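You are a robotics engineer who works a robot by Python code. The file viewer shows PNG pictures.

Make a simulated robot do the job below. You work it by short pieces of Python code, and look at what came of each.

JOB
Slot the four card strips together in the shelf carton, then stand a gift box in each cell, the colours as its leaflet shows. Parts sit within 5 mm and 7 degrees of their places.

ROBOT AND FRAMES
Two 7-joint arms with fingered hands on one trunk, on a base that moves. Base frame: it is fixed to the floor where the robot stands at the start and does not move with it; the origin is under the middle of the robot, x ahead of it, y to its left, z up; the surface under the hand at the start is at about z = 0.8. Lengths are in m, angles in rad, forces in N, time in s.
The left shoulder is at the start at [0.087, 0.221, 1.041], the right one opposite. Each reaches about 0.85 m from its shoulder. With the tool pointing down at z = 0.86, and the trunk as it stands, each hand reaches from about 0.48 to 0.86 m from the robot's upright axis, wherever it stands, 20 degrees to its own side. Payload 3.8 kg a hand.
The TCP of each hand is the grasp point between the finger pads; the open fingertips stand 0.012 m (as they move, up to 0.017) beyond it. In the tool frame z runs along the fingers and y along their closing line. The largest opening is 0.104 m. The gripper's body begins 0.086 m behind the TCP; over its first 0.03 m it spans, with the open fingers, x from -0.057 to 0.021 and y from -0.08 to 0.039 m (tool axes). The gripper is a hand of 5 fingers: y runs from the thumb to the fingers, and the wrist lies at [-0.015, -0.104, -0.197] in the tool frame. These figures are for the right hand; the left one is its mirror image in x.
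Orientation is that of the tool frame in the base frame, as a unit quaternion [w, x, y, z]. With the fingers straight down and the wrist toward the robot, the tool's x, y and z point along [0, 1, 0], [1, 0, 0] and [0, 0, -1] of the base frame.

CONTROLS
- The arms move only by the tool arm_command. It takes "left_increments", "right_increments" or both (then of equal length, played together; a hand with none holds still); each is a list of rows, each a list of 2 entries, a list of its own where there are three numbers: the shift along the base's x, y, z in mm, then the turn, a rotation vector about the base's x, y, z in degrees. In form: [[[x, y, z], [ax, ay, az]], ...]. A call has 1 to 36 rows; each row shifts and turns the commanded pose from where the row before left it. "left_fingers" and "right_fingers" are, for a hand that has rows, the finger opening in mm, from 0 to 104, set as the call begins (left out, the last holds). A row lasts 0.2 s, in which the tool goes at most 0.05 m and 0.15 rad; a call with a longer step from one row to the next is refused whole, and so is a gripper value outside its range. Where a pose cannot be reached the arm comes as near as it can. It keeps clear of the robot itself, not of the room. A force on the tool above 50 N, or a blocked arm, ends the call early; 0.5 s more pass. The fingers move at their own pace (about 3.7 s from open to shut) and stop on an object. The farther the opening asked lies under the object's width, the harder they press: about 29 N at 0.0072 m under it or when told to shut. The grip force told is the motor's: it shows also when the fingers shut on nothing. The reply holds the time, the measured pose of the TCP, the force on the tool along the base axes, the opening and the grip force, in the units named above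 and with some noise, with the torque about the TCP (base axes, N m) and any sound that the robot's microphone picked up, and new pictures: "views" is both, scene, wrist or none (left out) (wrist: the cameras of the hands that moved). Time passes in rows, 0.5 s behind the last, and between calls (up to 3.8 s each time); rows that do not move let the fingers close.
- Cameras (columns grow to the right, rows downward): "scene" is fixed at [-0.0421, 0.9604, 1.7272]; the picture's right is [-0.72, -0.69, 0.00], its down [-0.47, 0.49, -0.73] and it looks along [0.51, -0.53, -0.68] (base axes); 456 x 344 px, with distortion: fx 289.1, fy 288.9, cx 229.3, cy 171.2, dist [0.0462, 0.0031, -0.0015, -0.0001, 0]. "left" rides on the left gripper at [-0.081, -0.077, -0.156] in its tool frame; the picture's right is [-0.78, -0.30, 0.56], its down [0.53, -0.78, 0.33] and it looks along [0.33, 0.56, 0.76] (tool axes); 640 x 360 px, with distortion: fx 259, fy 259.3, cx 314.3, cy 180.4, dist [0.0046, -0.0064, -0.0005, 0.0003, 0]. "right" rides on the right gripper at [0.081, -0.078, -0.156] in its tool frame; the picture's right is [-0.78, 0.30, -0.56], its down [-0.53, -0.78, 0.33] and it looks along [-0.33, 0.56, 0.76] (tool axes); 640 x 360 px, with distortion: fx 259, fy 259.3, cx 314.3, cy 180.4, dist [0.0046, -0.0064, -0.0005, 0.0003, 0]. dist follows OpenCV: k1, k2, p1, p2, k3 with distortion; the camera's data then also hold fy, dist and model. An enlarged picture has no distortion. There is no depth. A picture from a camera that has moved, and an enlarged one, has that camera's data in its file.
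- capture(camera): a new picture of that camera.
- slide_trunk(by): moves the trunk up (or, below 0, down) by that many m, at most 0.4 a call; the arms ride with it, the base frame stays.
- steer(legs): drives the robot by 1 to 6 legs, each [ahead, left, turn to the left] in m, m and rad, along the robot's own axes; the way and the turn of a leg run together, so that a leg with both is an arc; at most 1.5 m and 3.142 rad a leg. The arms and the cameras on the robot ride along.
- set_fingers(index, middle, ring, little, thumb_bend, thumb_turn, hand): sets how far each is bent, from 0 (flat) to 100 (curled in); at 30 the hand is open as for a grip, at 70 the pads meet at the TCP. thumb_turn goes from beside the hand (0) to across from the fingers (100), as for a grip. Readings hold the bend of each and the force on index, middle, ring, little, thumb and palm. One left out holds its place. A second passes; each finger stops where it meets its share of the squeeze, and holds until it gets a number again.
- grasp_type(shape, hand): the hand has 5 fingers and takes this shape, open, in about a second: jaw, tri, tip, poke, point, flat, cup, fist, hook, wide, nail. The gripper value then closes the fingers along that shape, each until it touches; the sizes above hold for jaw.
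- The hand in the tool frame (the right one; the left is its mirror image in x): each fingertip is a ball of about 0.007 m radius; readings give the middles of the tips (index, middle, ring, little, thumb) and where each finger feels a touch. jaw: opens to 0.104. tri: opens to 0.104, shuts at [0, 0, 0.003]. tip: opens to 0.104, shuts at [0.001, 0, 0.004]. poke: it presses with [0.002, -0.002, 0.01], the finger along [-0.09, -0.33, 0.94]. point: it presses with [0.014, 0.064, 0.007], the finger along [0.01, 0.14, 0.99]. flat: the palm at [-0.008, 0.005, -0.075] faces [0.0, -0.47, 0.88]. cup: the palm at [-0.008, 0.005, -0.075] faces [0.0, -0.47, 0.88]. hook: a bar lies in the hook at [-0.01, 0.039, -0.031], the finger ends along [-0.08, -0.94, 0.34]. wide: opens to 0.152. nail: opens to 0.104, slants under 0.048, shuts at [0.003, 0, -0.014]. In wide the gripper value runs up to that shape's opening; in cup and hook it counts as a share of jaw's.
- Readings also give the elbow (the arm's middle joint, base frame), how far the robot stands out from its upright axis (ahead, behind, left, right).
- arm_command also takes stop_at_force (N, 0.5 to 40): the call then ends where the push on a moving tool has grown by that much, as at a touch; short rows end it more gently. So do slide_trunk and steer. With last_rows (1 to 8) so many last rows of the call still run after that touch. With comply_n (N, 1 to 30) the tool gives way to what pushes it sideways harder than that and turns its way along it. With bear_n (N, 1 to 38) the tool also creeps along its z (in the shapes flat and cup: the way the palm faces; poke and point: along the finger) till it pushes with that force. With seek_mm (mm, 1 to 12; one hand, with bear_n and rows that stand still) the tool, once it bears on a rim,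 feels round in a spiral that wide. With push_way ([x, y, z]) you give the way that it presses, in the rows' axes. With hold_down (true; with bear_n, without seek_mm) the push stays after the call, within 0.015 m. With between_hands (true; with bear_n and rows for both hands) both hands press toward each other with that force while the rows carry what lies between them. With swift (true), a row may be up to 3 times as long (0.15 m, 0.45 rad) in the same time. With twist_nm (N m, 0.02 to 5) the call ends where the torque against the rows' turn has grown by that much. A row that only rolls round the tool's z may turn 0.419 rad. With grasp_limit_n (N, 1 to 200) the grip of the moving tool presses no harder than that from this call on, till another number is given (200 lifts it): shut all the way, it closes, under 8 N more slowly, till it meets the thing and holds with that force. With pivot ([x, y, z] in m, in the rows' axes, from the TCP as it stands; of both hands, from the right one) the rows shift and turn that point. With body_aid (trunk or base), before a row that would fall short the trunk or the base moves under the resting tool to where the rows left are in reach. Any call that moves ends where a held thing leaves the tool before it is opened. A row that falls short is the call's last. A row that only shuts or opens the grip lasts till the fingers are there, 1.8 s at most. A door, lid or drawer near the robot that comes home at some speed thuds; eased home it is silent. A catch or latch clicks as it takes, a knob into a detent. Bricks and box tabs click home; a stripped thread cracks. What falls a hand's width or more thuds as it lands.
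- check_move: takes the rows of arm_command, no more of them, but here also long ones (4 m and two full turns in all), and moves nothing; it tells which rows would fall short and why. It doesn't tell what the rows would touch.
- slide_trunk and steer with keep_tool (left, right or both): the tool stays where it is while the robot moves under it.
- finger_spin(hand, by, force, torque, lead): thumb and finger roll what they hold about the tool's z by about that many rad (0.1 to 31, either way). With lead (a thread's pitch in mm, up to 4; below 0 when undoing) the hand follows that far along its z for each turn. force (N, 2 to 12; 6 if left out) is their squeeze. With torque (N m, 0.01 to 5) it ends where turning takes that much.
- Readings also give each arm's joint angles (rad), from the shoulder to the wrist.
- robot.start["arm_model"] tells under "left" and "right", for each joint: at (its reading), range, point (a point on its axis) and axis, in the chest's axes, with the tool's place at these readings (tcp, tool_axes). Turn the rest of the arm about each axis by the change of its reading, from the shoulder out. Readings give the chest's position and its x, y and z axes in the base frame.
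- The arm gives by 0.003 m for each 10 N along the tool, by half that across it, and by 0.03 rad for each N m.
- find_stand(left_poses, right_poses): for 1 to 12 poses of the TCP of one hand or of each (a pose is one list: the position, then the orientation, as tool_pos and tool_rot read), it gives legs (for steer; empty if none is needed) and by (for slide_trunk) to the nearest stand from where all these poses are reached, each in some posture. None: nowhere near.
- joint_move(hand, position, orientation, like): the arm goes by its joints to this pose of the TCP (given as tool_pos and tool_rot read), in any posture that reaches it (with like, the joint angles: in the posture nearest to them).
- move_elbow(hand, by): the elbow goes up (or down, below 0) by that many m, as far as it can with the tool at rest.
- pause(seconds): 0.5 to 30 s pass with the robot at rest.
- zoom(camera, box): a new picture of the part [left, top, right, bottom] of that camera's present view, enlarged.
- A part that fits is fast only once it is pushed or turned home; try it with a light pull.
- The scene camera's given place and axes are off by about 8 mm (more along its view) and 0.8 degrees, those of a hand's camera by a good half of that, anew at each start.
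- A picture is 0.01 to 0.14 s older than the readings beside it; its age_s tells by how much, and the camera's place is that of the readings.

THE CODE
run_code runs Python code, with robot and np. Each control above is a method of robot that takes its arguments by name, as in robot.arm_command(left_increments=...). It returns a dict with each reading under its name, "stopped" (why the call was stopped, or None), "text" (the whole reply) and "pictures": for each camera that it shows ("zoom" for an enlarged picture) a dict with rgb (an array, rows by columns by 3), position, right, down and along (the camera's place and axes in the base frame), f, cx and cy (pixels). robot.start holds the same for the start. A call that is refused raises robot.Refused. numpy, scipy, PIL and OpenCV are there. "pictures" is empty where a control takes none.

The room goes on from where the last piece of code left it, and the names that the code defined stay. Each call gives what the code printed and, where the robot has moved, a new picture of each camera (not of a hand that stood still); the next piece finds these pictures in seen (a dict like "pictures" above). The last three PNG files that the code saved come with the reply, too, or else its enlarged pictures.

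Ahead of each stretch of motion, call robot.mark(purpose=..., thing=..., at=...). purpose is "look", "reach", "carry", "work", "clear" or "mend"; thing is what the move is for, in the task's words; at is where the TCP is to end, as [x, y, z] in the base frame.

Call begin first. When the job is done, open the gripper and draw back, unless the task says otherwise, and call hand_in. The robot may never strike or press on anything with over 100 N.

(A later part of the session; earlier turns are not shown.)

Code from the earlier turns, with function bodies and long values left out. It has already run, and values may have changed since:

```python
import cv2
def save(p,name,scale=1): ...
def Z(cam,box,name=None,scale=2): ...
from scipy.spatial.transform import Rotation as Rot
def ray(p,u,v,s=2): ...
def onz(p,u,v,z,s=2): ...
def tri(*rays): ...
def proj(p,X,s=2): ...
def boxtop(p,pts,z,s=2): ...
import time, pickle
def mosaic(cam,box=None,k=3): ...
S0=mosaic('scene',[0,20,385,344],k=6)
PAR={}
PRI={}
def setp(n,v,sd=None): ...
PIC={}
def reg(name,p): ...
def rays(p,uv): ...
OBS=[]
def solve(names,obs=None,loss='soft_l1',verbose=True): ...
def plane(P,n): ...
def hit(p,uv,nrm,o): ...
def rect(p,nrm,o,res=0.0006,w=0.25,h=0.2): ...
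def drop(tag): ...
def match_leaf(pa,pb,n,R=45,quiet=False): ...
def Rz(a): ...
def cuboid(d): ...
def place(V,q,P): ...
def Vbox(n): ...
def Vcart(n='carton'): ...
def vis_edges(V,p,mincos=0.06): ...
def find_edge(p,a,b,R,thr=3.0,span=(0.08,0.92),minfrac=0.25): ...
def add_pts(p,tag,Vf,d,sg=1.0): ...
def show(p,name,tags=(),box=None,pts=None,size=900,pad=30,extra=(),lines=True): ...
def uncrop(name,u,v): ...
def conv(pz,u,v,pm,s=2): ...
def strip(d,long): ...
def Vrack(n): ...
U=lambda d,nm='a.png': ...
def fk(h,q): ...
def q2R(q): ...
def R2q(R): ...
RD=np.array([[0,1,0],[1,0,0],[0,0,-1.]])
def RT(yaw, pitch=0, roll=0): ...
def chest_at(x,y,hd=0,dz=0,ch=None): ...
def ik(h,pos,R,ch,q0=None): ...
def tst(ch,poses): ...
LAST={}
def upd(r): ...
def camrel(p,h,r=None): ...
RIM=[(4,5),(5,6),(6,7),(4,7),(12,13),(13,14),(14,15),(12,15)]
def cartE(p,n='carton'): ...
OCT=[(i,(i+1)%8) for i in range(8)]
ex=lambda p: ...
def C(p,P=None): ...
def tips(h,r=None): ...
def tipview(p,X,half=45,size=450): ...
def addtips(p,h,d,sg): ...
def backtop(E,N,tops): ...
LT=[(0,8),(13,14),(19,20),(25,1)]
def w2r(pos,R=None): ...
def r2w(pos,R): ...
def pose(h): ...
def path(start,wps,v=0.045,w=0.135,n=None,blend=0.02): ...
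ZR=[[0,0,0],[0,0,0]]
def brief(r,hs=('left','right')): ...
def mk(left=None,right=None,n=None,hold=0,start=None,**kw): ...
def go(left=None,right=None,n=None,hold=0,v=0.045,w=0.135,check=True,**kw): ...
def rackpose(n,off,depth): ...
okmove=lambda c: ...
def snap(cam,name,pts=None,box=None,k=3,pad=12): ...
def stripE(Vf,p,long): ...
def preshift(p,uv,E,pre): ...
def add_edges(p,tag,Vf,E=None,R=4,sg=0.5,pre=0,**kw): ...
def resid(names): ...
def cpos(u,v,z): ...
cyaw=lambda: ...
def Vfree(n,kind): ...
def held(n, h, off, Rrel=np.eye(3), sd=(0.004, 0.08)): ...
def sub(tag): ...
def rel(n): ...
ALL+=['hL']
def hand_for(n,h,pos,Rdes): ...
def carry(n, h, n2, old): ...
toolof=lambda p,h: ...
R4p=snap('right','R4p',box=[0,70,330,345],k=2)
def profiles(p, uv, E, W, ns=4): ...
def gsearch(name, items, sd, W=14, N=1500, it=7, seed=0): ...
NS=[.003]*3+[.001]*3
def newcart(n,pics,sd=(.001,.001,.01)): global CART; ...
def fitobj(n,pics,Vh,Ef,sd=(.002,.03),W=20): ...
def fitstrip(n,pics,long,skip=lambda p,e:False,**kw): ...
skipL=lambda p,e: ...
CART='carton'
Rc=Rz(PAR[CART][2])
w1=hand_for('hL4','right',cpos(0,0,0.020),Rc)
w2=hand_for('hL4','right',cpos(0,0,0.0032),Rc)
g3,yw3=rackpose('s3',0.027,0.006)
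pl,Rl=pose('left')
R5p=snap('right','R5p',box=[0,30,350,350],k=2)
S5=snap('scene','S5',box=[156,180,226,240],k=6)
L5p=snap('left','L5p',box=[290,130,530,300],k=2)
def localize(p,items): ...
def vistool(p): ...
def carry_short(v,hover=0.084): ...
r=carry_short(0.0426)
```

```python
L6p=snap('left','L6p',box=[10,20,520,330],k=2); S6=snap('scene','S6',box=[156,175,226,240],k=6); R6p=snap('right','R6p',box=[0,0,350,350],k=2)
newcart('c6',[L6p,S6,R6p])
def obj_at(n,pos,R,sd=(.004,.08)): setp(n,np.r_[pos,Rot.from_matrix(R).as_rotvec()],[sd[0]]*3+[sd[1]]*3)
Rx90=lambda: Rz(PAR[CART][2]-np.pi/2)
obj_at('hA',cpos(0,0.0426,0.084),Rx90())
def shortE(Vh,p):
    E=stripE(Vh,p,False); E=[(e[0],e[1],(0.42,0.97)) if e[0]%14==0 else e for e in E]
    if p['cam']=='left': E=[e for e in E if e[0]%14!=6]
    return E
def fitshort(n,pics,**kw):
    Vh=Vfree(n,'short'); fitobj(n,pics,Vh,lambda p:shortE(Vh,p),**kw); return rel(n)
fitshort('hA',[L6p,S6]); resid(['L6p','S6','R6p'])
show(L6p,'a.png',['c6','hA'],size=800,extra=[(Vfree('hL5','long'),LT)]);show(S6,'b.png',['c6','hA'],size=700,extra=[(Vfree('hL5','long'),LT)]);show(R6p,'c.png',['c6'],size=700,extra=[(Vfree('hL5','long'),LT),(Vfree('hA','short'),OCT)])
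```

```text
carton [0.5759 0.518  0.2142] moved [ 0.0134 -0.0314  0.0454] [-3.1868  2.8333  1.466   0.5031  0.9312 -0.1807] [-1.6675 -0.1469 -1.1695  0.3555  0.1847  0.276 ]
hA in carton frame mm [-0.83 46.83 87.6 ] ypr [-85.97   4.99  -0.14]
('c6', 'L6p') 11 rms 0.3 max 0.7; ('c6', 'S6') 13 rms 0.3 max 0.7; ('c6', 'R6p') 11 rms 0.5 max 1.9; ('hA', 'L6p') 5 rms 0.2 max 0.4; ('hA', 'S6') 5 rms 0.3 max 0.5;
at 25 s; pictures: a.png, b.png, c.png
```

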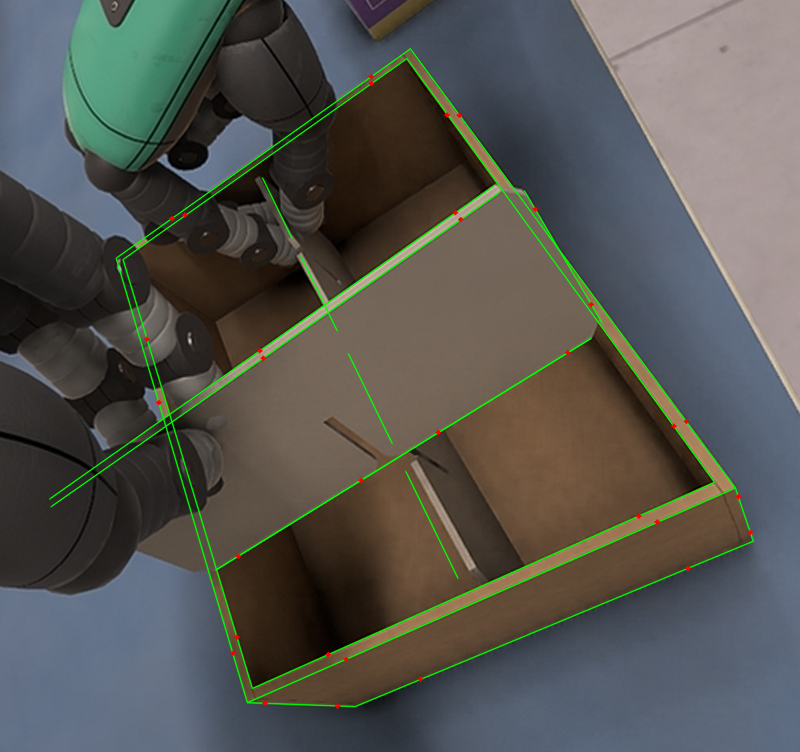

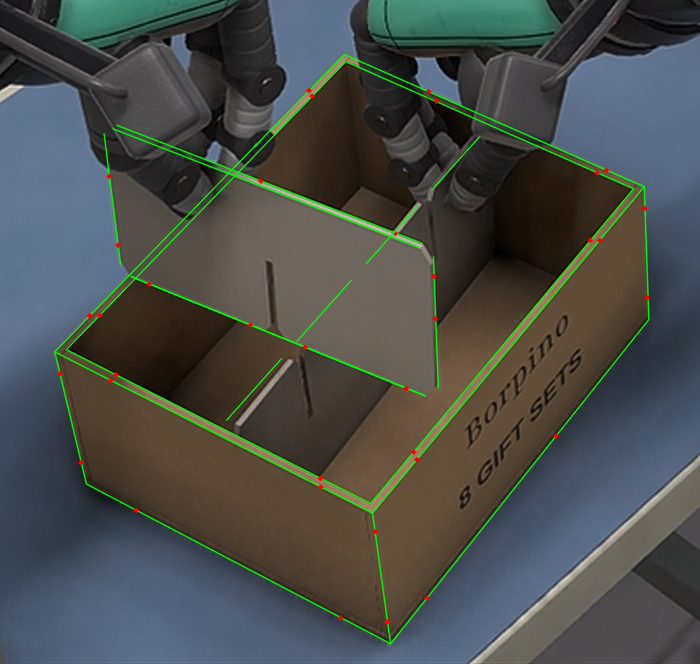

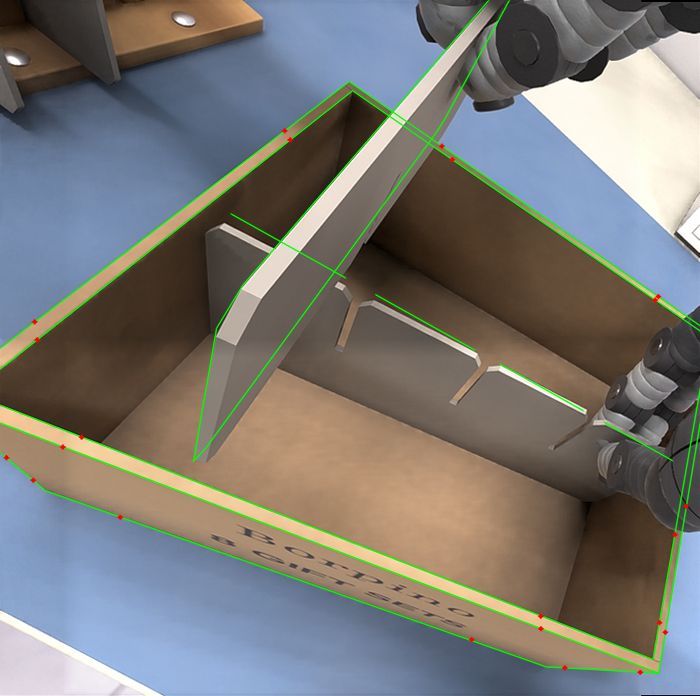

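```python
setp('hL6',PAR['hL5'],[.003]*3+[.05]*3)
fitstrip('hL6',[R6p,S6,L6p],True,skip=lambda p,e:e[0]%26 in(25,2) or (p is not R6p and e[0]%26 in(13,19)))
Vh=Vfree('hA','short'); add_edges(R6p,'hA',Vh,shortE(Vh,R6p),R=2.5); solve(['hA'],sub('hA'),verbose=False); rel('hA')
resid(['L6p','S6','R6p']); print({k:v for k,v in LAST.items() if k in('right_ft_force','right_finger forces','right_touch','right_fingertips','left_touch','left_fingertips','left_bend','right_bend')},pose('right'))
```

```text
hL6 in carton frame mm [-2.9  -0.44  3.79] ypr [2.64 0.51 0.13]
hA in carton frame mm [-0.79 46.88 87.56] ypr [-85.99   5.1   -0.14]
('c6', 'L6p') 11 rms 0.3 max 0.7; ('c6', 'S6') 13 rms 0.3 max 0.7; ('c6', 'R6p') 11 rms 0.5 max 1.9; ('hA', 'L6p') 5 rms 0.4 max 0.6; ('hA', 'S6') 5 rms 0.2 max 0.5; ('hL6', 'R6p') 9 rms 0.3 max 0.8; ('hL6', 'S6') 4 rms 0.2 max 0.4; ('hL6', 'L6p') 3 rms 0.1 max 0.2; ('hA', 'R6p') 5 rms 0.4 max 0.6; 
{'left_bend': [70.0, 70.0, 100.0, 100.0, 72.0, 100.0], 'left_fingertips': [[-0.0106, 0.0069, 0.0035], [0.0111, 0.0048, 0.0039], [0.025, -0.0038, -0.067], [0.0367, -0.0064, -0.0702], [-0.0018, -0.0046, 0.002]], 'right_ft_force': [-0.4, -1.1, 3.8], 'right_bend': [70.0, 70.0, 100.0, 100.0, 70.0, 100.0], 'right_finger forces': [10.3, 8.4, 0.0, 0.1, 18.8, 0.1], 'right_fingertips': [[0.0062, 0.0053, 0.0042], [-0.0091, 0.0068, 0.0029], [-0.025, -0.0057, -0.0651], [-0.037, -0.0065, -0.0704], [-0.0025, -0.0048, 0.0019]], 'right_touch': [[0.0051, 0.0013, 0.0036], [-0.0105, 0.0022, 0.0028], None, None, [-0.0027, -0.0002, 0.003]], 'left_touch': [[-0.0098, 0.0025, 0.0039], [0.0104, 0.0012, 0.0035], None, None, [0.0001, -0.0005, 0.0028]]} (array([0.5878, 0.4598, 0.8653]), array([[-0.1809,  0.9813,  0.0665],
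       [ 0.9829,  0.1779,  0.0485],
       [ 0.0358,  0.0742, -0.9966]]))
at 25 s; pictures: none, as the robot has not moved
```

```python
Rc=Rz(PAR[CART][2])
pr,Rr_=pose('right')
wr=(pr+Rc@[0.0002,0,0],Rz(np.radians(-2.9))@Rr_)
w1=hand_for('hA','left',cpos(0,0.0418,0.080),Rx90()); w2=hand_for('hA','left',cpos(0,0.0418,0.046),Rx90())
robot.mark(purpose='carry',thing='first short card strip',at=w2r(w2[0]-[0,0,.0424]).tolist())
a=mk(left=[(*w1,0.003),(*w2,0.010)],w=0.04); n=len(a['left_increments']); b=mk(right=[wr],w=0.03)['right_increments']; a['right_increments']=b+[ZR]*(n-len(b))
c=robot.check_move(**a); print(c['text'][:200]); assert okmove(c)
r=upd(robot.arm_command(**a,stop_at_force=4)); brief(r)
```

```text
every row is in reach
left fingertips at the last pose, as now bent (base frame): [[0.583, 0.556, 0.905], [0.603, 0.561, 0.905], [0.614, 0.582, 0.973], [0.625, 0.586, 0.977], [0.59, 0.569, 0.906]]
rig
t 27.6 stopped: None left joints allow a turn about the tool's z of: [1.047, -3.316] right joints allow a turn about the tool's z of: [1.571, -3.491]
  left [0.5936 0.5649 0.9088] ypr [-81.43  -8.54   0.28] F [-0.3, -1.6, -0.1] M [-0.03, -0.01, -0.02] w 0.0 g 20.0 [9.3, 10.9, 0.0, 0.1, 19.7, 0.0]
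  right [0.588  0.4606 0.8654] ypr [ 7.68 -4.2   1.99] F [-0.2, -0.4, 4.4] M [-0.04, -0.01, 0.01] w 0.0 g 20.1 [9.2, 8.9, 0.0, 0.0, 18.2, 0.1]
at 28 s; pictures: scene, left
```

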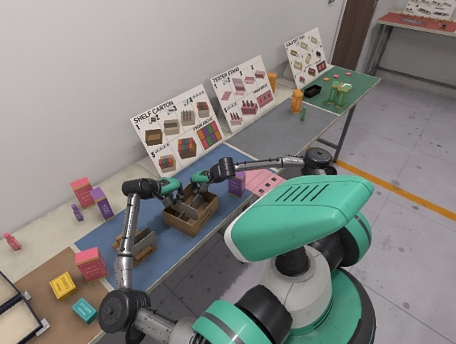

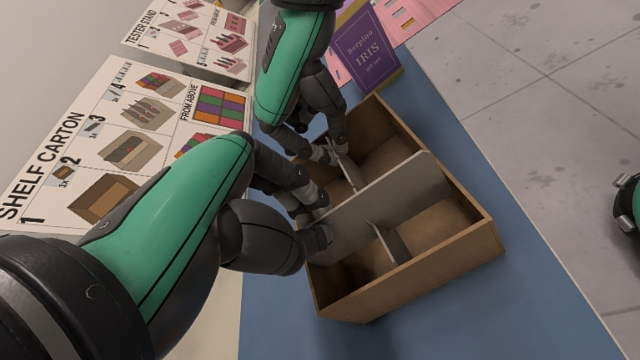

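```python
L7p=snap('left','L7p',box=[260,80,520,335],k=2); S7=snap('scene','S7',box=[156,180,226,237],k=6); R7p=snap('right','R7p',box=[0,0,350,350],k=2)
newcart('c7',[L7p,S7,R7p])
carry('hA','left','hA7',toolof(L6p,'left')); fitshort('hA7',[L7p,S7,R7p])
obj_at('hL7',cpos(0,0,.0038),Rz(PAR[CART][2]))
fitstrip('hL7',[R7p,S7,L7p],True,skip=lambda p,e:e[0]%26 in(25,2) or (p is not R7p and e[0]%26 in(13,19)))
resid(['L7p','S7','R7p'])
show(R7p,'a.png',['hL7','hA7'],size=700,lines=False)
```

```text
carton [0.576  0.5179 0.2141] moved [ 0.0995 -0.1108 -0.0057] [-1.4495  0.0833  1.0688 -0.3766  0.5332 -1.4194] [-0.575  -3.1059  0.2474 -1.0247 -0.2012  0.3069]
hA7 in carton frame mm [ 0.55 41.04 45.49] ypr [-91.53  -1.71  -0.19]
hL7 in carton frame mm [-1.16 -0.45  4.04] ypr [1.36 0.24 0.35]
('c7', 'L7p') 11 rms 0.5 max 1.1; ('c7', 'S7') 13 rms 0.4 max 0.9; ('c7', 'R7p') 11 rms 0.5 max 1.0; ('hA7', 'L7p') 5 rms 0.7 max 1.4; ('hA7', 'S7') 5 rms 0.5 max 0.9; ('hA7', 'R7p') 5 rms 0.4 max 0.8; ('hL7', 'R7p') 9 rms 0.2 max 0.4; ('hL7', 'S7') 4 rms 0.3 max 0.7; ('hL7', 'L7p') 4 rms 0.3 max 0.6;
at 28 s; pictures: a.png
```

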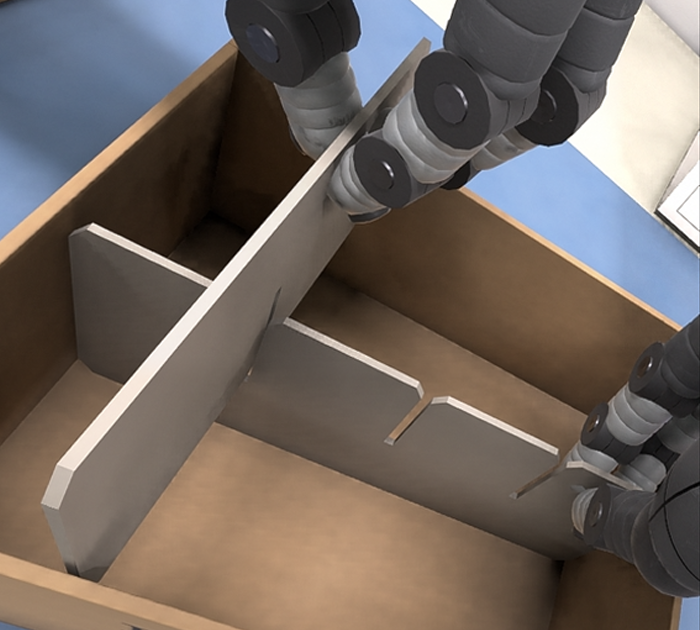

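```python
pr,Rr_=pose('right'); wr=(pr,Rz(np.radians(-1.4))@Rr_)
w1=hand_for('hA7','left',cpos(0,0.0418,0.039),Rx90()); w2=hand_for('hA7','left',cpos(0,0.0418,0.002),Rx90())
a=mk(left=[(*w1,0.003),(*w2,0.006)],w=0.04); n=len(a['left_increments']); b=mk(right=[wr],w=0.03)['right_increments']; a['right_increments']=b+[ZR]*(n-len(b))
c=robot.check_move(**a); assert okmove(c),c['text']
r=upd(robot.arm_command(**a,stop_at_force=5)); brief(r); print(r.get('left_touch'))
L8p=snap('left','L8p',box=[260,60,540,355],k=2); S8=snap('scene','S8',box=[156,180,226,237],k=6); R8p=snap('right','R8p',box=[0,0,350,350],k=2)
newcart('c8',[L8p,S8,R8p])
carry('hA7','left','hA8',toolof(L7p,'left')); fitshort('hA8',[L8p,S8,R8p])
obj_at('hL8',cpos(0,0,.0038),Rz(PAR[CART][2]))
fitstrip('hL8',[R8p,S8,L8p],True,skip=lambda p,e:e[0]%26 in(25,2) or (p is not R8p and e[0]%26 in(13,19)))
resid(['L8p','S8','R8p'])
show(R8p,'a.png',['hL8','hA8'],size=700,lines=False)
```

```text
t 30.8 stopped: stopped in row 10 (left hand): the force on the tool changed by as much as was asked; the commanded pose now lies on the row's line, as far along as the tool got left joints allow a turn about the tool's z of: [1.047, -3.316] right joints allow a turn about the tool's z of: [2.269, -3.491] stopped in row 10 (left hand): the force on the tool changed by as much as was asked; the commanded pose now lies on the row's line, as far along as the tool got
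  left [0.5945 0.5637 0.8671] ypr [-80.31  -6.72   0.58] F [0.4, 1.5, 1.5] M [-0.03, 0.03, 0.03] w 0.0 g 20.6 [7.8, 10.0, 0.1, 0.1, 18.8, 0.0]
  right [0.5874 0.4598 0.8653] ypr [ 6.14 -4.25  1.96] F [-0.5, -0.3, 1.9] M [0.01, -0.01, 0.01] w 0.0 g 19.5 [7.1, 10.0, 0.0, 0.0, 17.6, 0.1]
[[-0.0095, 0.002, 0.0032], [0.0085, 0.0016, 0.0026], None, None, [-0.0008, -0.0008, 0.0023]]
carton [0.576  0.5179 0.2141] moved [0.0512 0.0399 0.0007] [-2.9657  0.8049  0.6431  0.0785  0.8125 -1.1144] [-2.2215 -1.0837 -0.6222 -0.3767  0.1297  1.0031]
hA8 in carton frame mm [ 0.72 41.45  3.74] ypr [-90.87   0.1   -0.06]
hL8 in carton frame mm [ 0.59 -0.26  4.11] ypr [-0.33 -0.32  0.17]
('c8', 'L8p') 11 rms 0.3 max 0.7; ('c8', 'S8') 13 rms 0.7 max 1.9; ('c8', 'R8p') 11 rms 0.7 max 2.2; ('hA8', 'L8p') 4 rms 0.5 max 0.9; ('hA8', 'S8') 4 rms 0.8 max 1.4; ('hA8', 'R8p') 4 rms 0.4 max 0.8; ('hL8', 'R8p') 9 rms 0.2 max 0.4; ('hL8', 'S8') 3 rms 0.2 max 0.3; ('hL8', 'L8p') 4 rms 0.2 max 0.3;
at 31 s; pictures: scene, left, a.png
```

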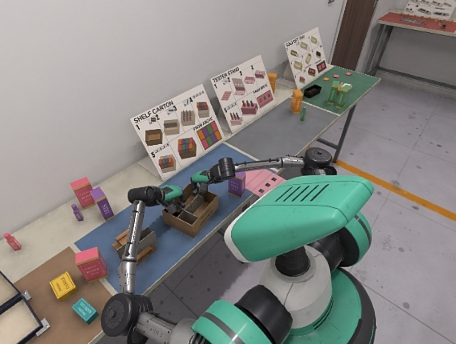

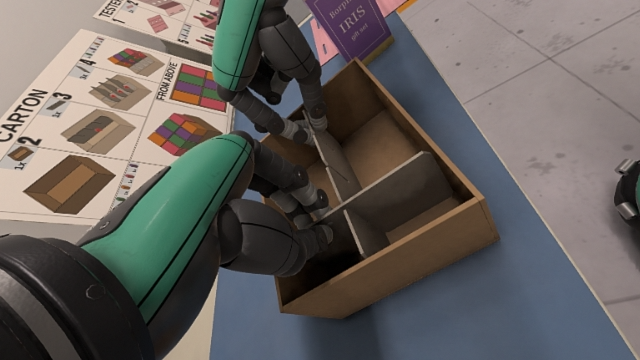

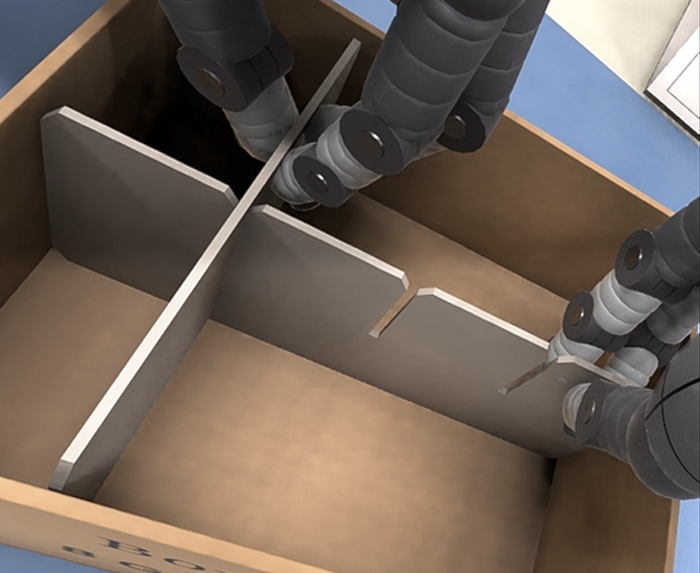

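```python
def run(a,**kw):
    c=robot.check_move(**a); assert okmove(c),c['text']
    r=upd(robot.arm_command(**a,**kw)); brief(r,[k.split('_')[0] for k in a]); return r
def brief(r,hs=('left','right')):
    print('t',r.get('time_s'),'stopped:',r['stopped'] and r['stopped'][:90],*[l for l in r['text'].split('\n') if not l.startswith(('left','right','time_s','trunk travel','robot x','stands out','chest','stopped in'))])
    for h in hs:
        p,R=pose(h); e=np.degrees(Rot.from_matrix(R@RD.T).as_euler('ZYX'))
        print(' ',h,p,'ypr',e.round(2),'F',r.get(h+'_mean force',r[h+'_ft_force']),'w',r[h+'_width'],'g',r[h+'_grasp_force'],r[h+'_finger forces'],r.get(h+'_touch') or '')
def lead(a,k): return {h:[ZR]*k+v for h,v in a.items()}
def boxtopc(n): q=PAR[n]; return np.r_[q[:2],PAR['z0'][0]+PAR['bdim'][2]]
byaw=lambda n: np.degrees(PAR[n][2])
pl,_=pose('left'); pr,_=pose('right'); g2,yw2=rackpose('s2',0.028,0.006)
robot.mark(purpose='reach',thing='second short card strip',at=w2r(g2).tolist())
a=mk(left=[(pl+[0,0,0.04],None,0.02),(g2+[0,0,0.04],RT(yw2,5)),(g2,None,0.014)],
     right=[(pr+[0,0,0.04],None,0.02),(pr+[-0.01,-0.03,0.095],None),(boxtopc('P1')+[0,0,0.035],RT(byaw('P1')))])
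r=run(lead(a,2),left_fingers=14,right_fingers=82)
print(g2)
```

```text
t 36.8 stopped: None
  left [0.6003 0.7852 0.8701] ypr [ 1.51 -5.19 -0.07] F [0.1, 0.5, -0.2] w 0.0152 g 0.1 [0.0, 0.0, 0.0, 0.0, 0.1, 0.0] 
  right [0.5253 0.3094 0.9565] ypr [13.04 -0.09  0.07] F [0.4, -0.1, 0.0] w 0.0818 g 0.1 [0.0, 0.1, 0.1, 0.0, 0.0, 0.1] 
[0.6013 0.7834 0.8727]
at 37 s; pictures: scene, right, left
```

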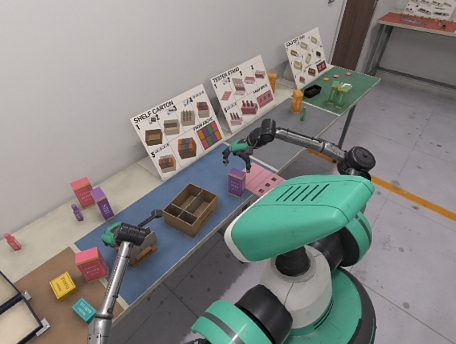

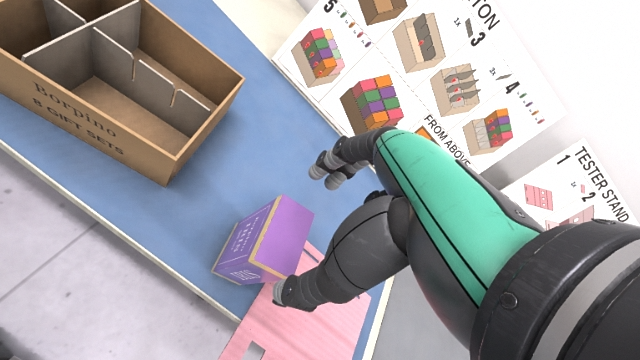

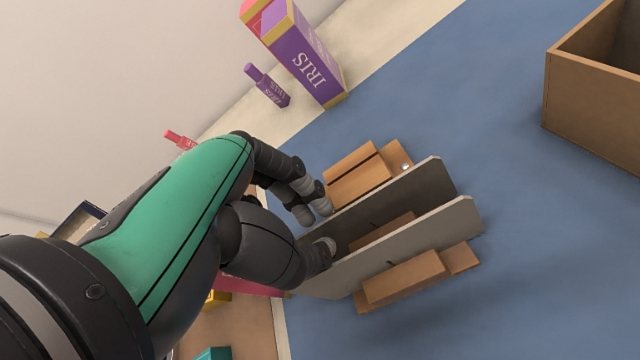

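```python
def pinch(h,g,force,rows=3):
    d=(w2r(g)-np.array(LAST[h+'_tool_pos']))*1000
    r=upd(robot.arm_command(**{h+'_increments':[[d.round(2).tolist(),[0,0,0]]]+[ZR]*(rows-1),h+'_fingers':0},grasp_limit_n=force)); brief(r,[h]); return r
r=pinch('left',g2,20)
assert r['left_grasp_force']>15 and abs(r['left_mean force'][0])<4
def carry_short(v,nm,hover=0.083):
    p0,_=pose('left'); tgt=cpos(0.028,v,0.0642)
    robot.mark(purpose='carry',thing=nm,at=w2r(tgt+[0,0,.0036]).tolist())
    return go(left=[(p0+[0,0,0.028],None,0.018),(p0+[0,0,0.088],None),(tgt+[0,0.012,hover+0.012],RT(cyaw()-92.7,7)),(tgt+[0,0,hover],None,0.02)])
r=carry_short(0.0,'second short card strip')
K=[8]
def look(lbox=None,rbox=None,sbox=(156,170,226,237)):
    K[0]+=1; k=K[0]; pics=[]
    if lbox: pics.append(snap('left',f'L{k}',box=lbox,k=2))
    if sbox: pics.append(snap('scene',f'S{k}',box=sbox,k=6))
    if rbox: pics.append(snap('right',f'R{k}p',box=rbox,k=2))
    newcart(f'c{k}',pics); return pics
pics=look([260,60,540,355],[0,0,320,320])
obj_at('hB',cpos(0,0,0.083),Rx90()); fitshort('hB',pics)
obj_at('hL9',cpos(0,0,.0038),Rz(PAR[CART][2])); fitstrip('hL9',pics,True)
resid([p['name'] for p in pics])
show(pics[0],'a.png',[CART,'hB','hL9'],size=700);show(pics[2],'b.png',[CART,'hB','hL9'],size=700)
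```

```text
t 37.8 stopped: None
  left [0.6009 0.7807 0.8743] ypr [ 1.51 -5.19 -0.07] F [-0.04, -0.23, 0.34] w 0.0 g 19.9 [1.5, 2.0, 0.0, 0.2, 3.7, 0.0] [[-0.0083, 0.0001, 0.0021], [0.0089, -0.0008, 0.0043], None, None, [-0.0001, -0.0019, 0.0034]]
t 41.4 stopped: None
  left [0.6025 0.5227 0.9471] ypr [-80.29  -6.69   0.23] F [0.6, 0.7, 0.0] w 0.0 g 19.8 [8.8, 9.7, 0.0, 0.0, 18.6, 0.1] [[-0.0081, 0.001, 0.0024], [0.0111, 0.0001, 0.0033], None, None, [0.0015, -0.0024, 0.0028]]
carton [0.5765 0.5179 0.2097] moved [ 0.4892  0.035  -0.2505] [-3.0255  1.6882  0.8148  0.1364  0.6798 -1.4458] [-2.0109 -1.4998 -2.1459 -0.3803  0.6448  0.0687]
hB in carton frame mm [ 1.88  1.51 82.1 ] ypr [-89.     0.78   0.9 ]
hL9 in carton frame mm [ 0.51 -0.46  3.85] ypr [-0.03 -0.14  0.01]
('c9', 'L9') 8 rms 0.4 max 0.6; ('c9', 'S9') 13 rms 0.4 max 1.0; ('c9', 'R9p') 10 rms 0.2 max 0.5; ('hB', 'L9') 5 rms 0.3 max 0.5; ('hB', 'S9') 6 rms 0.3 max 0.5; ('hB', 'R9p') 6 rms 0.3 max 0.6; ('hL9', 'L9') 9 rms 0.1 max 0.4; ('hL9', 'S9') 8 rms 0.4 max 0.8; ('hL9', 'R9p') 9 rms 0.2 max 0.7;
at 41 s; pictures: scene, left, a.png, b.png
```

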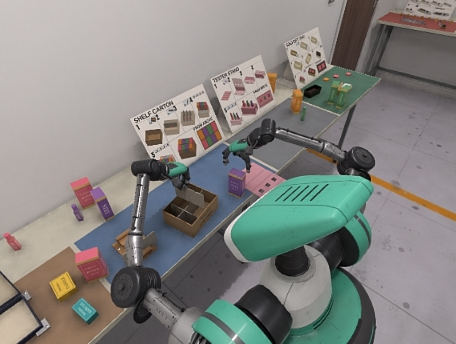

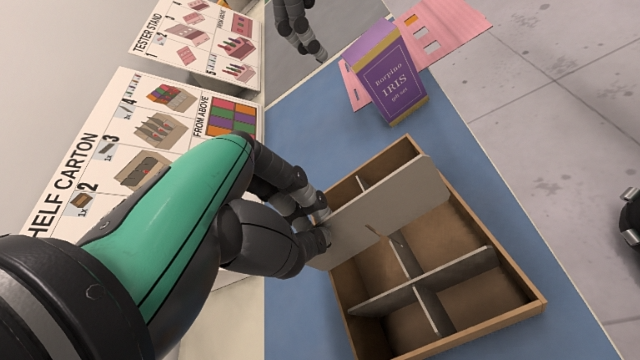

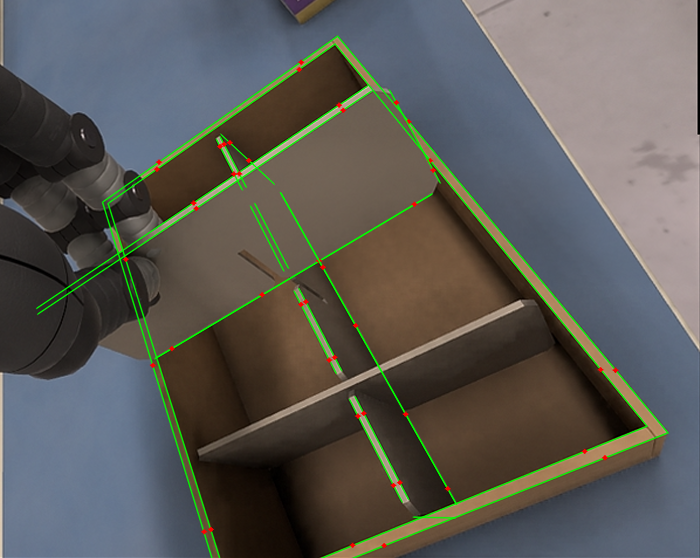

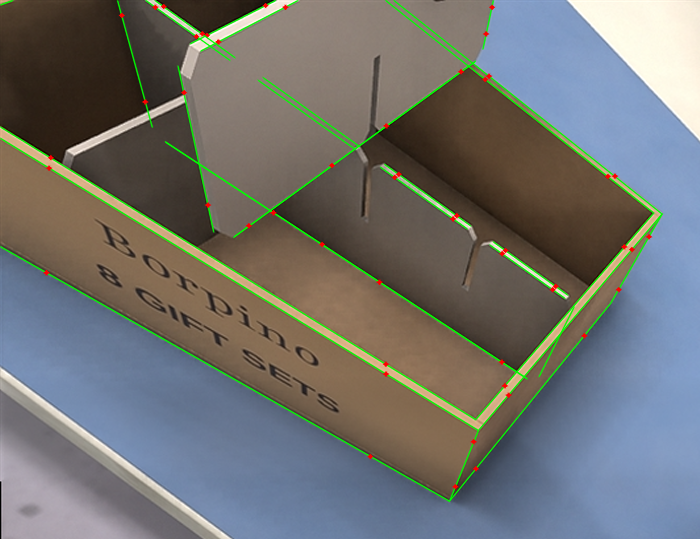

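```python
def slot_in(n,u,v):
    w1=hand_for(n,'left',cpos(u,v,0.0785),Rx90()); w2=hand_for(n,'left',cpos(u,v,0.002),Rx90())
    return run(mk(left=[(*w1,0.003),(*w2,0.006)],w=0.04),stop_at_force=4.5)
old=toolof(pics[0],'left')
r=slot_in('hB',0.0002,-0.0004)
pics=look([260,60,600,360],[0,0,320,320],(156,180,226,237))
carry('hB','left','hB2',old); fitshort('hB2',pics); resid([p['name'] for p in pics])
show(pics[1],'a.png',[CART],size=700,lines=False)
```

```text
t 45.5 stopped: None
  left [0.6022 0.5218 0.8703] ypr [-81.13  -7.64  -0.83] F [0.3, 0.0, 1.7] w 0.0 g 20.2 [9.2, 9.7, 0.0, 0.0, 18.8, 0.0] [[-0.0069, 0.001, 0.0026], [0.01, -0.0001, 0.0029], None, None, [0.0029, -0.0016, 0.0028]]
carton [0.5784 0.5183 0.2119] moved [1.9227 0.3631 0.1265] [-0.5563  1.2437  0.6549 -0.3245 -0.3777 -1.0222] [-1.6153 -1.4894 -2.4451 -0.326   0.5902  0.095 ]
hB2 in carton frame mm [-2.1  -0.12  3.68] ypr [-91.43  -0.09  -0.17]
('c10', 'L10') 10 rms 0.5 max 1.6; ('c10', 'S10') 13 rms 0.3 max 0.7; ('c10', 'R10p') 10 rms 0.2 max 0.5; ('hB2', 'L10') 4 rms 0.5 max 0.9; ('hB2', 'S10') 5 rms 1.1 max 2.3; ('hB2', 'R10p') 4 rms 1.1 max 1.7;
at 45 s; pictures: scene, left, a.png
```

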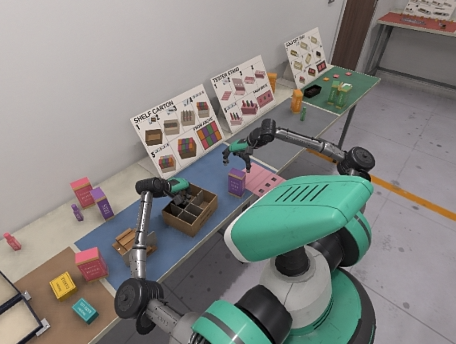

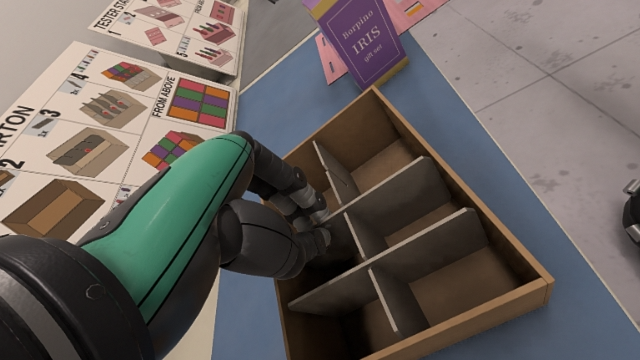

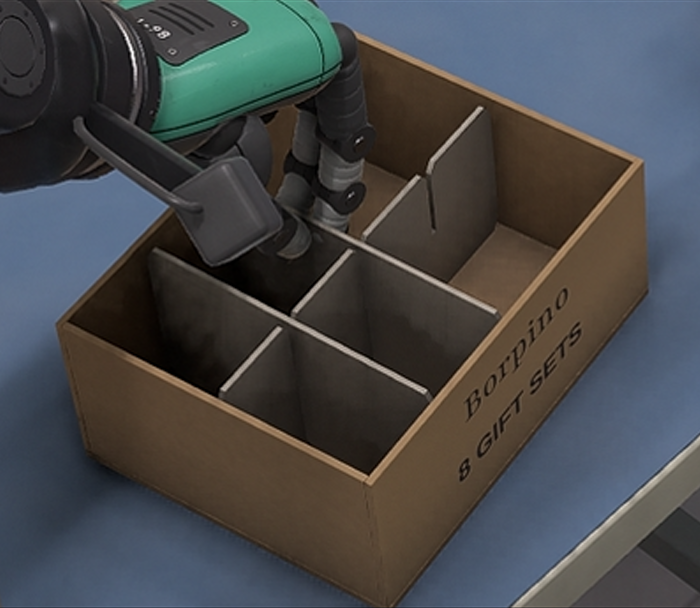

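```python
pl,_=pose('left'); g1,yw1=rackpose('s1',0.028,0.006)
robot.mark(purpose='reach',thing='third short card strip',at=w2r(g1).tolist())
a=mk(left=[(pl+[0,0,0.04],None,0.02),(g1+[0,0,0.04],RT(yw1,5)),(g1+[0,0,0.001],None,0.014)])
r=run(lead(a,2),left_fingers=14); print(g1)
assert np.linalg.norm(pose('left')[0]-g1)<0.004 and not r['stopped']
r=pinch('left',g1,20)
assert r['left_grasp_force']>15 and abs(r['left_mean force'][0])<4
r=carry_short(-0.0424,'third short card strip')
pics=look([260,60,600,360],[0,0,320,320],(156,165,226,237))
obj_at('hC',cpos(0,-0.0424,0.083),Rx90()); fitshort('hC',pics)
obj_at('hL11',cpos(0,0,.0038),Rz(PAR[CART][2])); fitstrip('hL11',pics,True)
resid([p['name'] for p in pics])
show(pics[2],'b.png',[CART,'hC','hL11'],size=700)
```

```text
t 50.6 stopped: None
  left [0.5702 0.7835 0.8708] ypr [ 1.27 -5.11 -0.14] F [-1.2, 0.0, -0.2] w 0.0129 g 0.2 [0.0, 0.0, 0.1, 0.0, 0.1, 0.0] 
[0.5692 0.7825 0.8727]
t 51.7 stopped: None
  left [0.5686 0.7823 0.8721] ypr [ 1.19 -5.02 -0.22] F [0.06, -0.13, 0.39] w 0.0002 g 19.5 [6.5, 7.8, 0.0, 0.0, 14.6, 0.0] [[-0.0088, 0.002, 0.0025], [0.0088, 0.0015, 0.0039], None, None, [0.0002, -0.0009, 0.0051]]
t 55.5 stopped: None
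  left [0.6162 0.4837 0.9487] ypr [-80.51  -7.03   0.1 ] F [-0.4, -0.6, 0.3] w 0.0002 g 20.4 [9.1, 10.1, 0.0, 0.0, 19.2, 0.0] [[-0.008, 0.0025, 0.0033], [0.0075, 0.0001, 0.0029], None, None, [-0.0002, 0.0, 0.0032]]
carton [0.5784 0.5183 0.2114] moved [ 0.0106  0.0232 -0.0278] [ 0.2037 -0.2827 -0.4176 -0.1682 -0.4843 -0.5831] [-1.8625 -1.5625 -2.2341 -0.3886  0.6309  0.0491]
hC in carton frame mm [  1.39 -45.46  85.93] ypr [-88.1   -0.91   0.53]
hL11 in carton frame mm [ 0.3  -0.22  3.94] ypr [-0.07 -0.19  0.02]
('c11', 'L11') 4 rms 0.5 max 0.9; ('c11', 'S11') 13 rms 0.4 max 1.2; ('c11', 'R11p') 10 rms 0.2 max 0.5; ('hC', 'L11') 3 rms 1.9 max 2.7; ('hC', 'S11') 6 rms 1.4 max 2.3; ('hC', 'R11p') 6 rms 0.8 max 2.2; ('hL11', 'L11') 6 rms 0.1 max 0.2; ('hL11', 'S11') 8 rms 0.3 max 0.4; ('hL11', 'R11p') 8 rms 0.2 max 0.4;
at 55 s; pictures: scene, left, b.png
```

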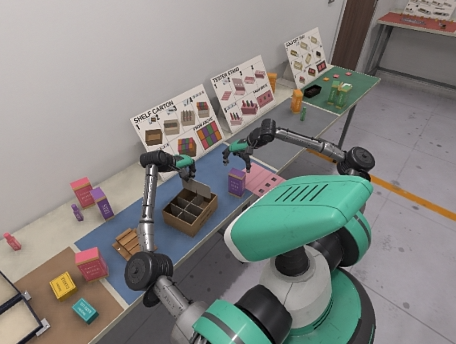

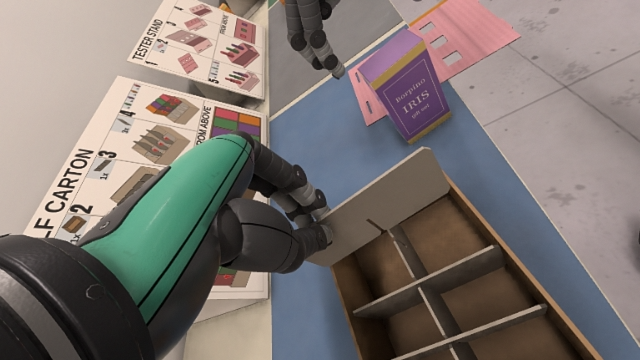

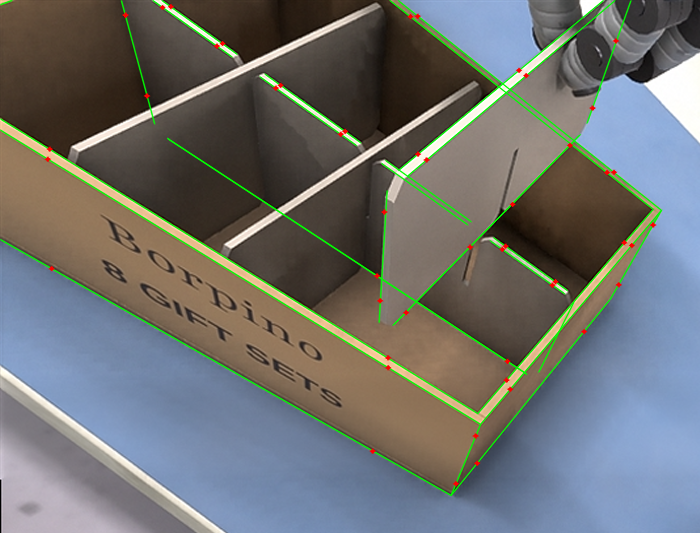

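```python
def joint(pics,names):
    nm=[p['name'] for p in pics]
    solve(names+['n_'+p['name'] for p in pics if p['cam']!='scene'],[o for o in OBS if o[1][-1] in nm],verbose=False)
match_leaf(S0,L6p,'lf1')
PRI['sdim'][0][:]=PAR['sdim']
G=ALL+['c6','c9','c11','hA','hL6','hB','hL9','hC','hL11']+['n_'+n for n in('L6p','R6p','L9','R9p','L11','R11p')]
use={'S0','L0','R0','R1p','L1p','R2p','R3p','L3p','S3','L6p','R6p','S6','L9','R9p','S9','L11','R11p','S11'}
t=time.time(); solve(G,[o for o in OBS if o[1][-1] in use],verbose=False); print(time.time()-t)
for n in G:
    if n.startswith(('cal','n_','st','z0')) or n.endswith('dim'): print(n,(PAR[n]*1000).round(2))
fitshort('hC',pics); joint(pics,['hC','hL11',CART]); rel('hC'); rel('hL11'); resid([p['name'] for p in pics])
```

```text
lf1 S0 L6p 118 shift mm [-1.1039  0.3623]
10.471182346343994
cal_scene [ 4.31 15.94  9.73 -9.83  0.58 18.51]
cal_left [ 0.09 -2.51 -5.62 -1.29 -0.57 -2.29]
cal_right [ 9.45 11.63 -2.63  0.96  3.52 -3.46]
n_L0 [ 0.12 -0.65 -0.   -0.3   0.06 -0.66]
n_R0 [ 0.75 -0.26  2.04 -0.05 -0.62  0.53]
z0 [800.71]
bdim [ 61.58  36.58 122.19]
cdim [136.86 171.79  75.82   2.85   3.  ]
sdim [164.33 129.4   70.08   2.12   4.     3.     3.    42.  ]
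n_R1p [0.87 1.04 0.25 0.11 0.39 0.3 ]
n_L1p [ 0.24 -0.34  0.4   0.38  0.49  0.2 ]
st1 [ 1.63  1.6  -1.5 ]
n_R2p [ 1.47  0.62  0.53  0.17 -0.45 -1.  ]
n_R3p [-0.07  0.13  0.23  0.07 -0.08 -0.05]
n_L3p [ 1.33 -0.69 -1.16  0.02 -0.85  0.77]
n_L6p [-0.49  1.82  1.16  0.26  0.63  0.58]
n_R6p [-0.79  0.68 -0.34  0.28 -0.04  0.06]
n_L9 [-1.44  0.45  0.03 -0.11  0.1  -0.56]
n_R9p [-0.99 -0.82 -1.41 -0.32  0.4   0.07]
n_L11 [ 0.25 -0.68 -0.62 -0.24 -0.43 -0.34]
n_R11p [-0.91 -0.98 -1.39 -0.26  0.41  0.07]
hC in carton frame mm [  1.49 -45.5   85.61] ypr [-88.16  -1.17   0.78]
hC in carton frame mm [  1.49 -45.46  85.54] ypr [-88.17  -1.16   0.76]
hL11 in carton frame mm [ 0.29 -0.13  4.08] ypr [-0.12 -0.13 -0.02]
('c11', 'L11') 4 rms 0.3 max 0.5; ('c11', 'S11') 13 rms 0.3 max 1.1; ('c11', 'R11p') 10 rms 0.2 max 0.4; ('hL11', 'L11') 6 rms 0.1 max 0.1; ('hL11', 'S11') 8 rms 0.2 max 0.2; ('hL11', 'R11p') 8 rms 0.2 max 0.3; ('hC', 'L11') 5 rms 0.2 max 0.4; ('hC', 'S11') 6 rms 0.4 max 1.0; ('hC', 'R11p') 6 rms 0.2 max 0.3;
at 55 s; pictures: none, as the robot has not moved
```

```python
def slot_in(n,u,v):
    w1=hand_for(n,'left',cpos(u,v,0.081),Rx90()); w15=hand_for(n,'left',cpos(u,v,0.071),Rx90()); w2=hand_for(n,'left',cpos(u,v,0.0015),Rx90())
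    return run(mk(left=[(*w1,0.003),(*w15,0.004),(*w2,0.006)],w=0.04),stop_at_force=4.5)
old=toolof(pics[0],'left')
r=slot_in('hC',0.0,-0.0421)
pics=look([260,60,600,360],[0,0,320,320],(156,175,226,237))
carry('hC','left','hC2',old); rel('hC2'); fitshort('hC2',pics); resid([p['name'] for p in pics])
show(pics[2],'a.png',[CART],size=700,lines=False)
```

```text
t 60.1 stopped: stopped in row 18 (left hand): the force on the tool changed by as much as was asked; the 
  left [0.6152 0.4849 0.8673] ypr [-82.13  -6.05  -0.65] F [-0.6, -0.3, 2.1] w 0.0002 g 19.5 [8.4, 10.8, 0.1, 0.0, 19.2, 0.1] [[-0.0077, 0.0015, 0.0036], [0.0082, 0.0016, 0.0031], None, None, [0.0009, -0.0001, 0.003]]
carton [0.5774 0.5178 0.2071] moved [-0.0756 -0.4939 -0.2954] [-1.9746 -0.408   0.6834 -0.3124  0.615  -0.1686] [-0.9622 -1.0351 -1.4989 -0.2727  0.3363  0.1124]
hC2 in carton frame mm [  0.76 -42.47   4.43] ypr [-89.52  -0.13   0.09]
hC2 in carton frame mm [  0.85 -40.89   4.17] ypr [-89.95   0.28   0.08]
('c12', 'L12') 6 rms 0.3 max 0.7; ('c12', 'S12') 13 rms 0.3 max 0.7; ('c12', 'R12p') 10 rms 0.3 max 0.6; ('hC2', 'L12') 5 rms 0.2 max 0.5; ('hC2', 'S12') 2 rms 0.4 max 0.5; ('hC2', 'R12p') 4 rms 0.4 max 0.8;
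at 60 s; pictures: scene, left, a.png
```

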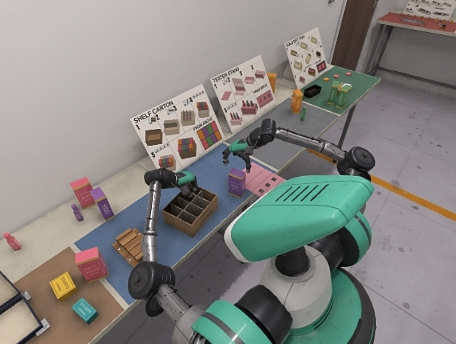

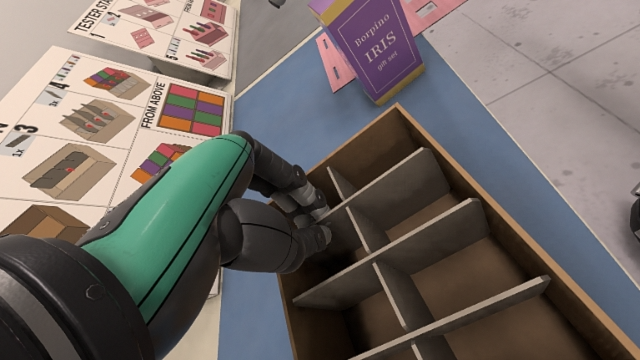

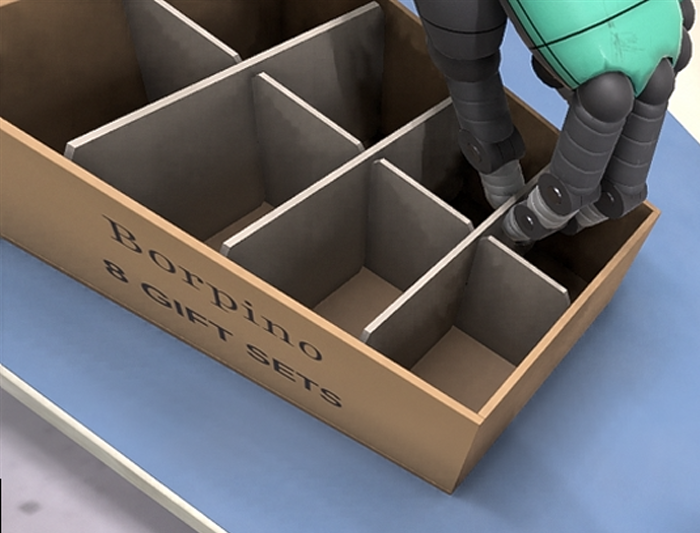

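```python
def refit_box(n,pics,sd=(.002,.02),W=16):
    old=PAR[n].copy(); OBS[:]=[o for o in OBS if not(o[0][0]==n and o[1][-1]!='S0')]
    fitobj(n,pics,Vbox(n),lambda p:vis_edges(Vbox(n)(PAR),C(p)),sd=sd,W=W); print(n,PAR[n],'moved',(PAR[n]-old)*[1000,1000,57.3])
refit_box('P1',[pics[2]]); resid([pics[2]['name']])
pl,_=pose('left'); gP=boxtopc('P1')-[0,0,0.015]; gR=boxtopc('R1')-[0,0,0.015]
robot.mark(purpose='reach',thing='purple gift box',at=w2r(gP).tolist())
a=mk(left=[(pl+[0,0,0.04],None,0.02),(pl+[0,0.04,0.10],None),(gR+[0,-0.01,0.065],RT(byaw('R1')-90)),(gR+[0,0,0.042],None,0.02)],right=[(gP,RT(byaw('P1')))])
r=run(lead(a,2),left_fingers=58); print(gP)
```

```text
P1 [0.5246 0.3092 0.2338] moved [-0.1019 -0.0904  0.2003]
('c12', 'R12p') 10 rms 0.3 max 0.6; ('hC2', 'R12p') 4 rms 0.4 max 0.8; ('P1', 'R12p') 9 rms 0.9 max 1.9; 
t 65.8 stopped: None
  left [0.6164 0.8969 0.9502] ypr [-25.66   0.26   0.03] F [-0.2, -0.4, -0.6] w 0.059 g 0.0 [0.0, 0.0, 0.0, 0.1, 0.0, 0.0] 
  right [0.5254 0.3081 0.9089] ypr [13.47  0.    0.  ] F [-0.5, 0.6, -0.8] w 0.0818 g 0.1 [0.0, 0.0, 0.0, 0.1, 0.1, 0.0] 
[0.5246 0.3092 0.9079]
at 66 s; pictures: scene, right, left
```

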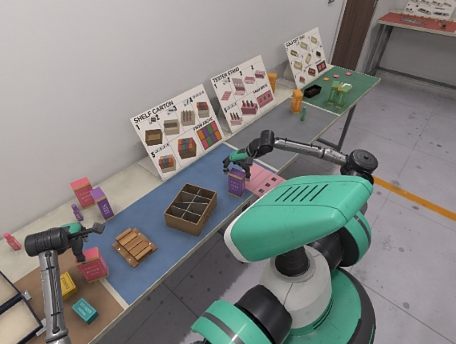

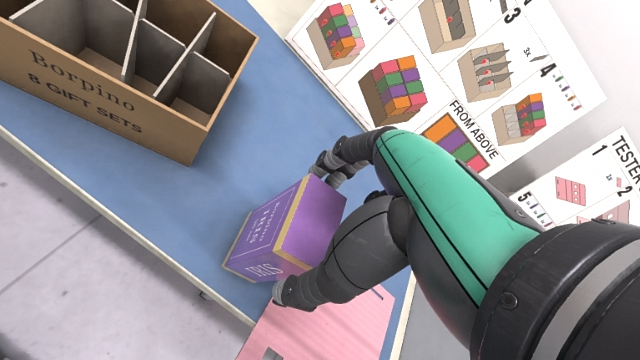

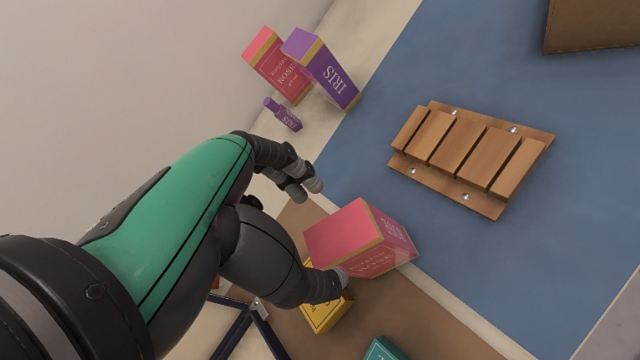

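```python
Sx=snap('scene','S13',box=[152,178,228,240],k=6); Rx=snap('right','R13p',box=[0,0,320,180],k=2); K[0]=13
show(Sx,'a.png',size=900,extra=[(Vcart(CART),RIM[:4])]);show(Rx,'b.png',box=[0,0,640,360],size=1000,extra=[(Vcart(CART),RIM[:4])])
```

```text
at 66 s; pictures: a.png, b.png
```

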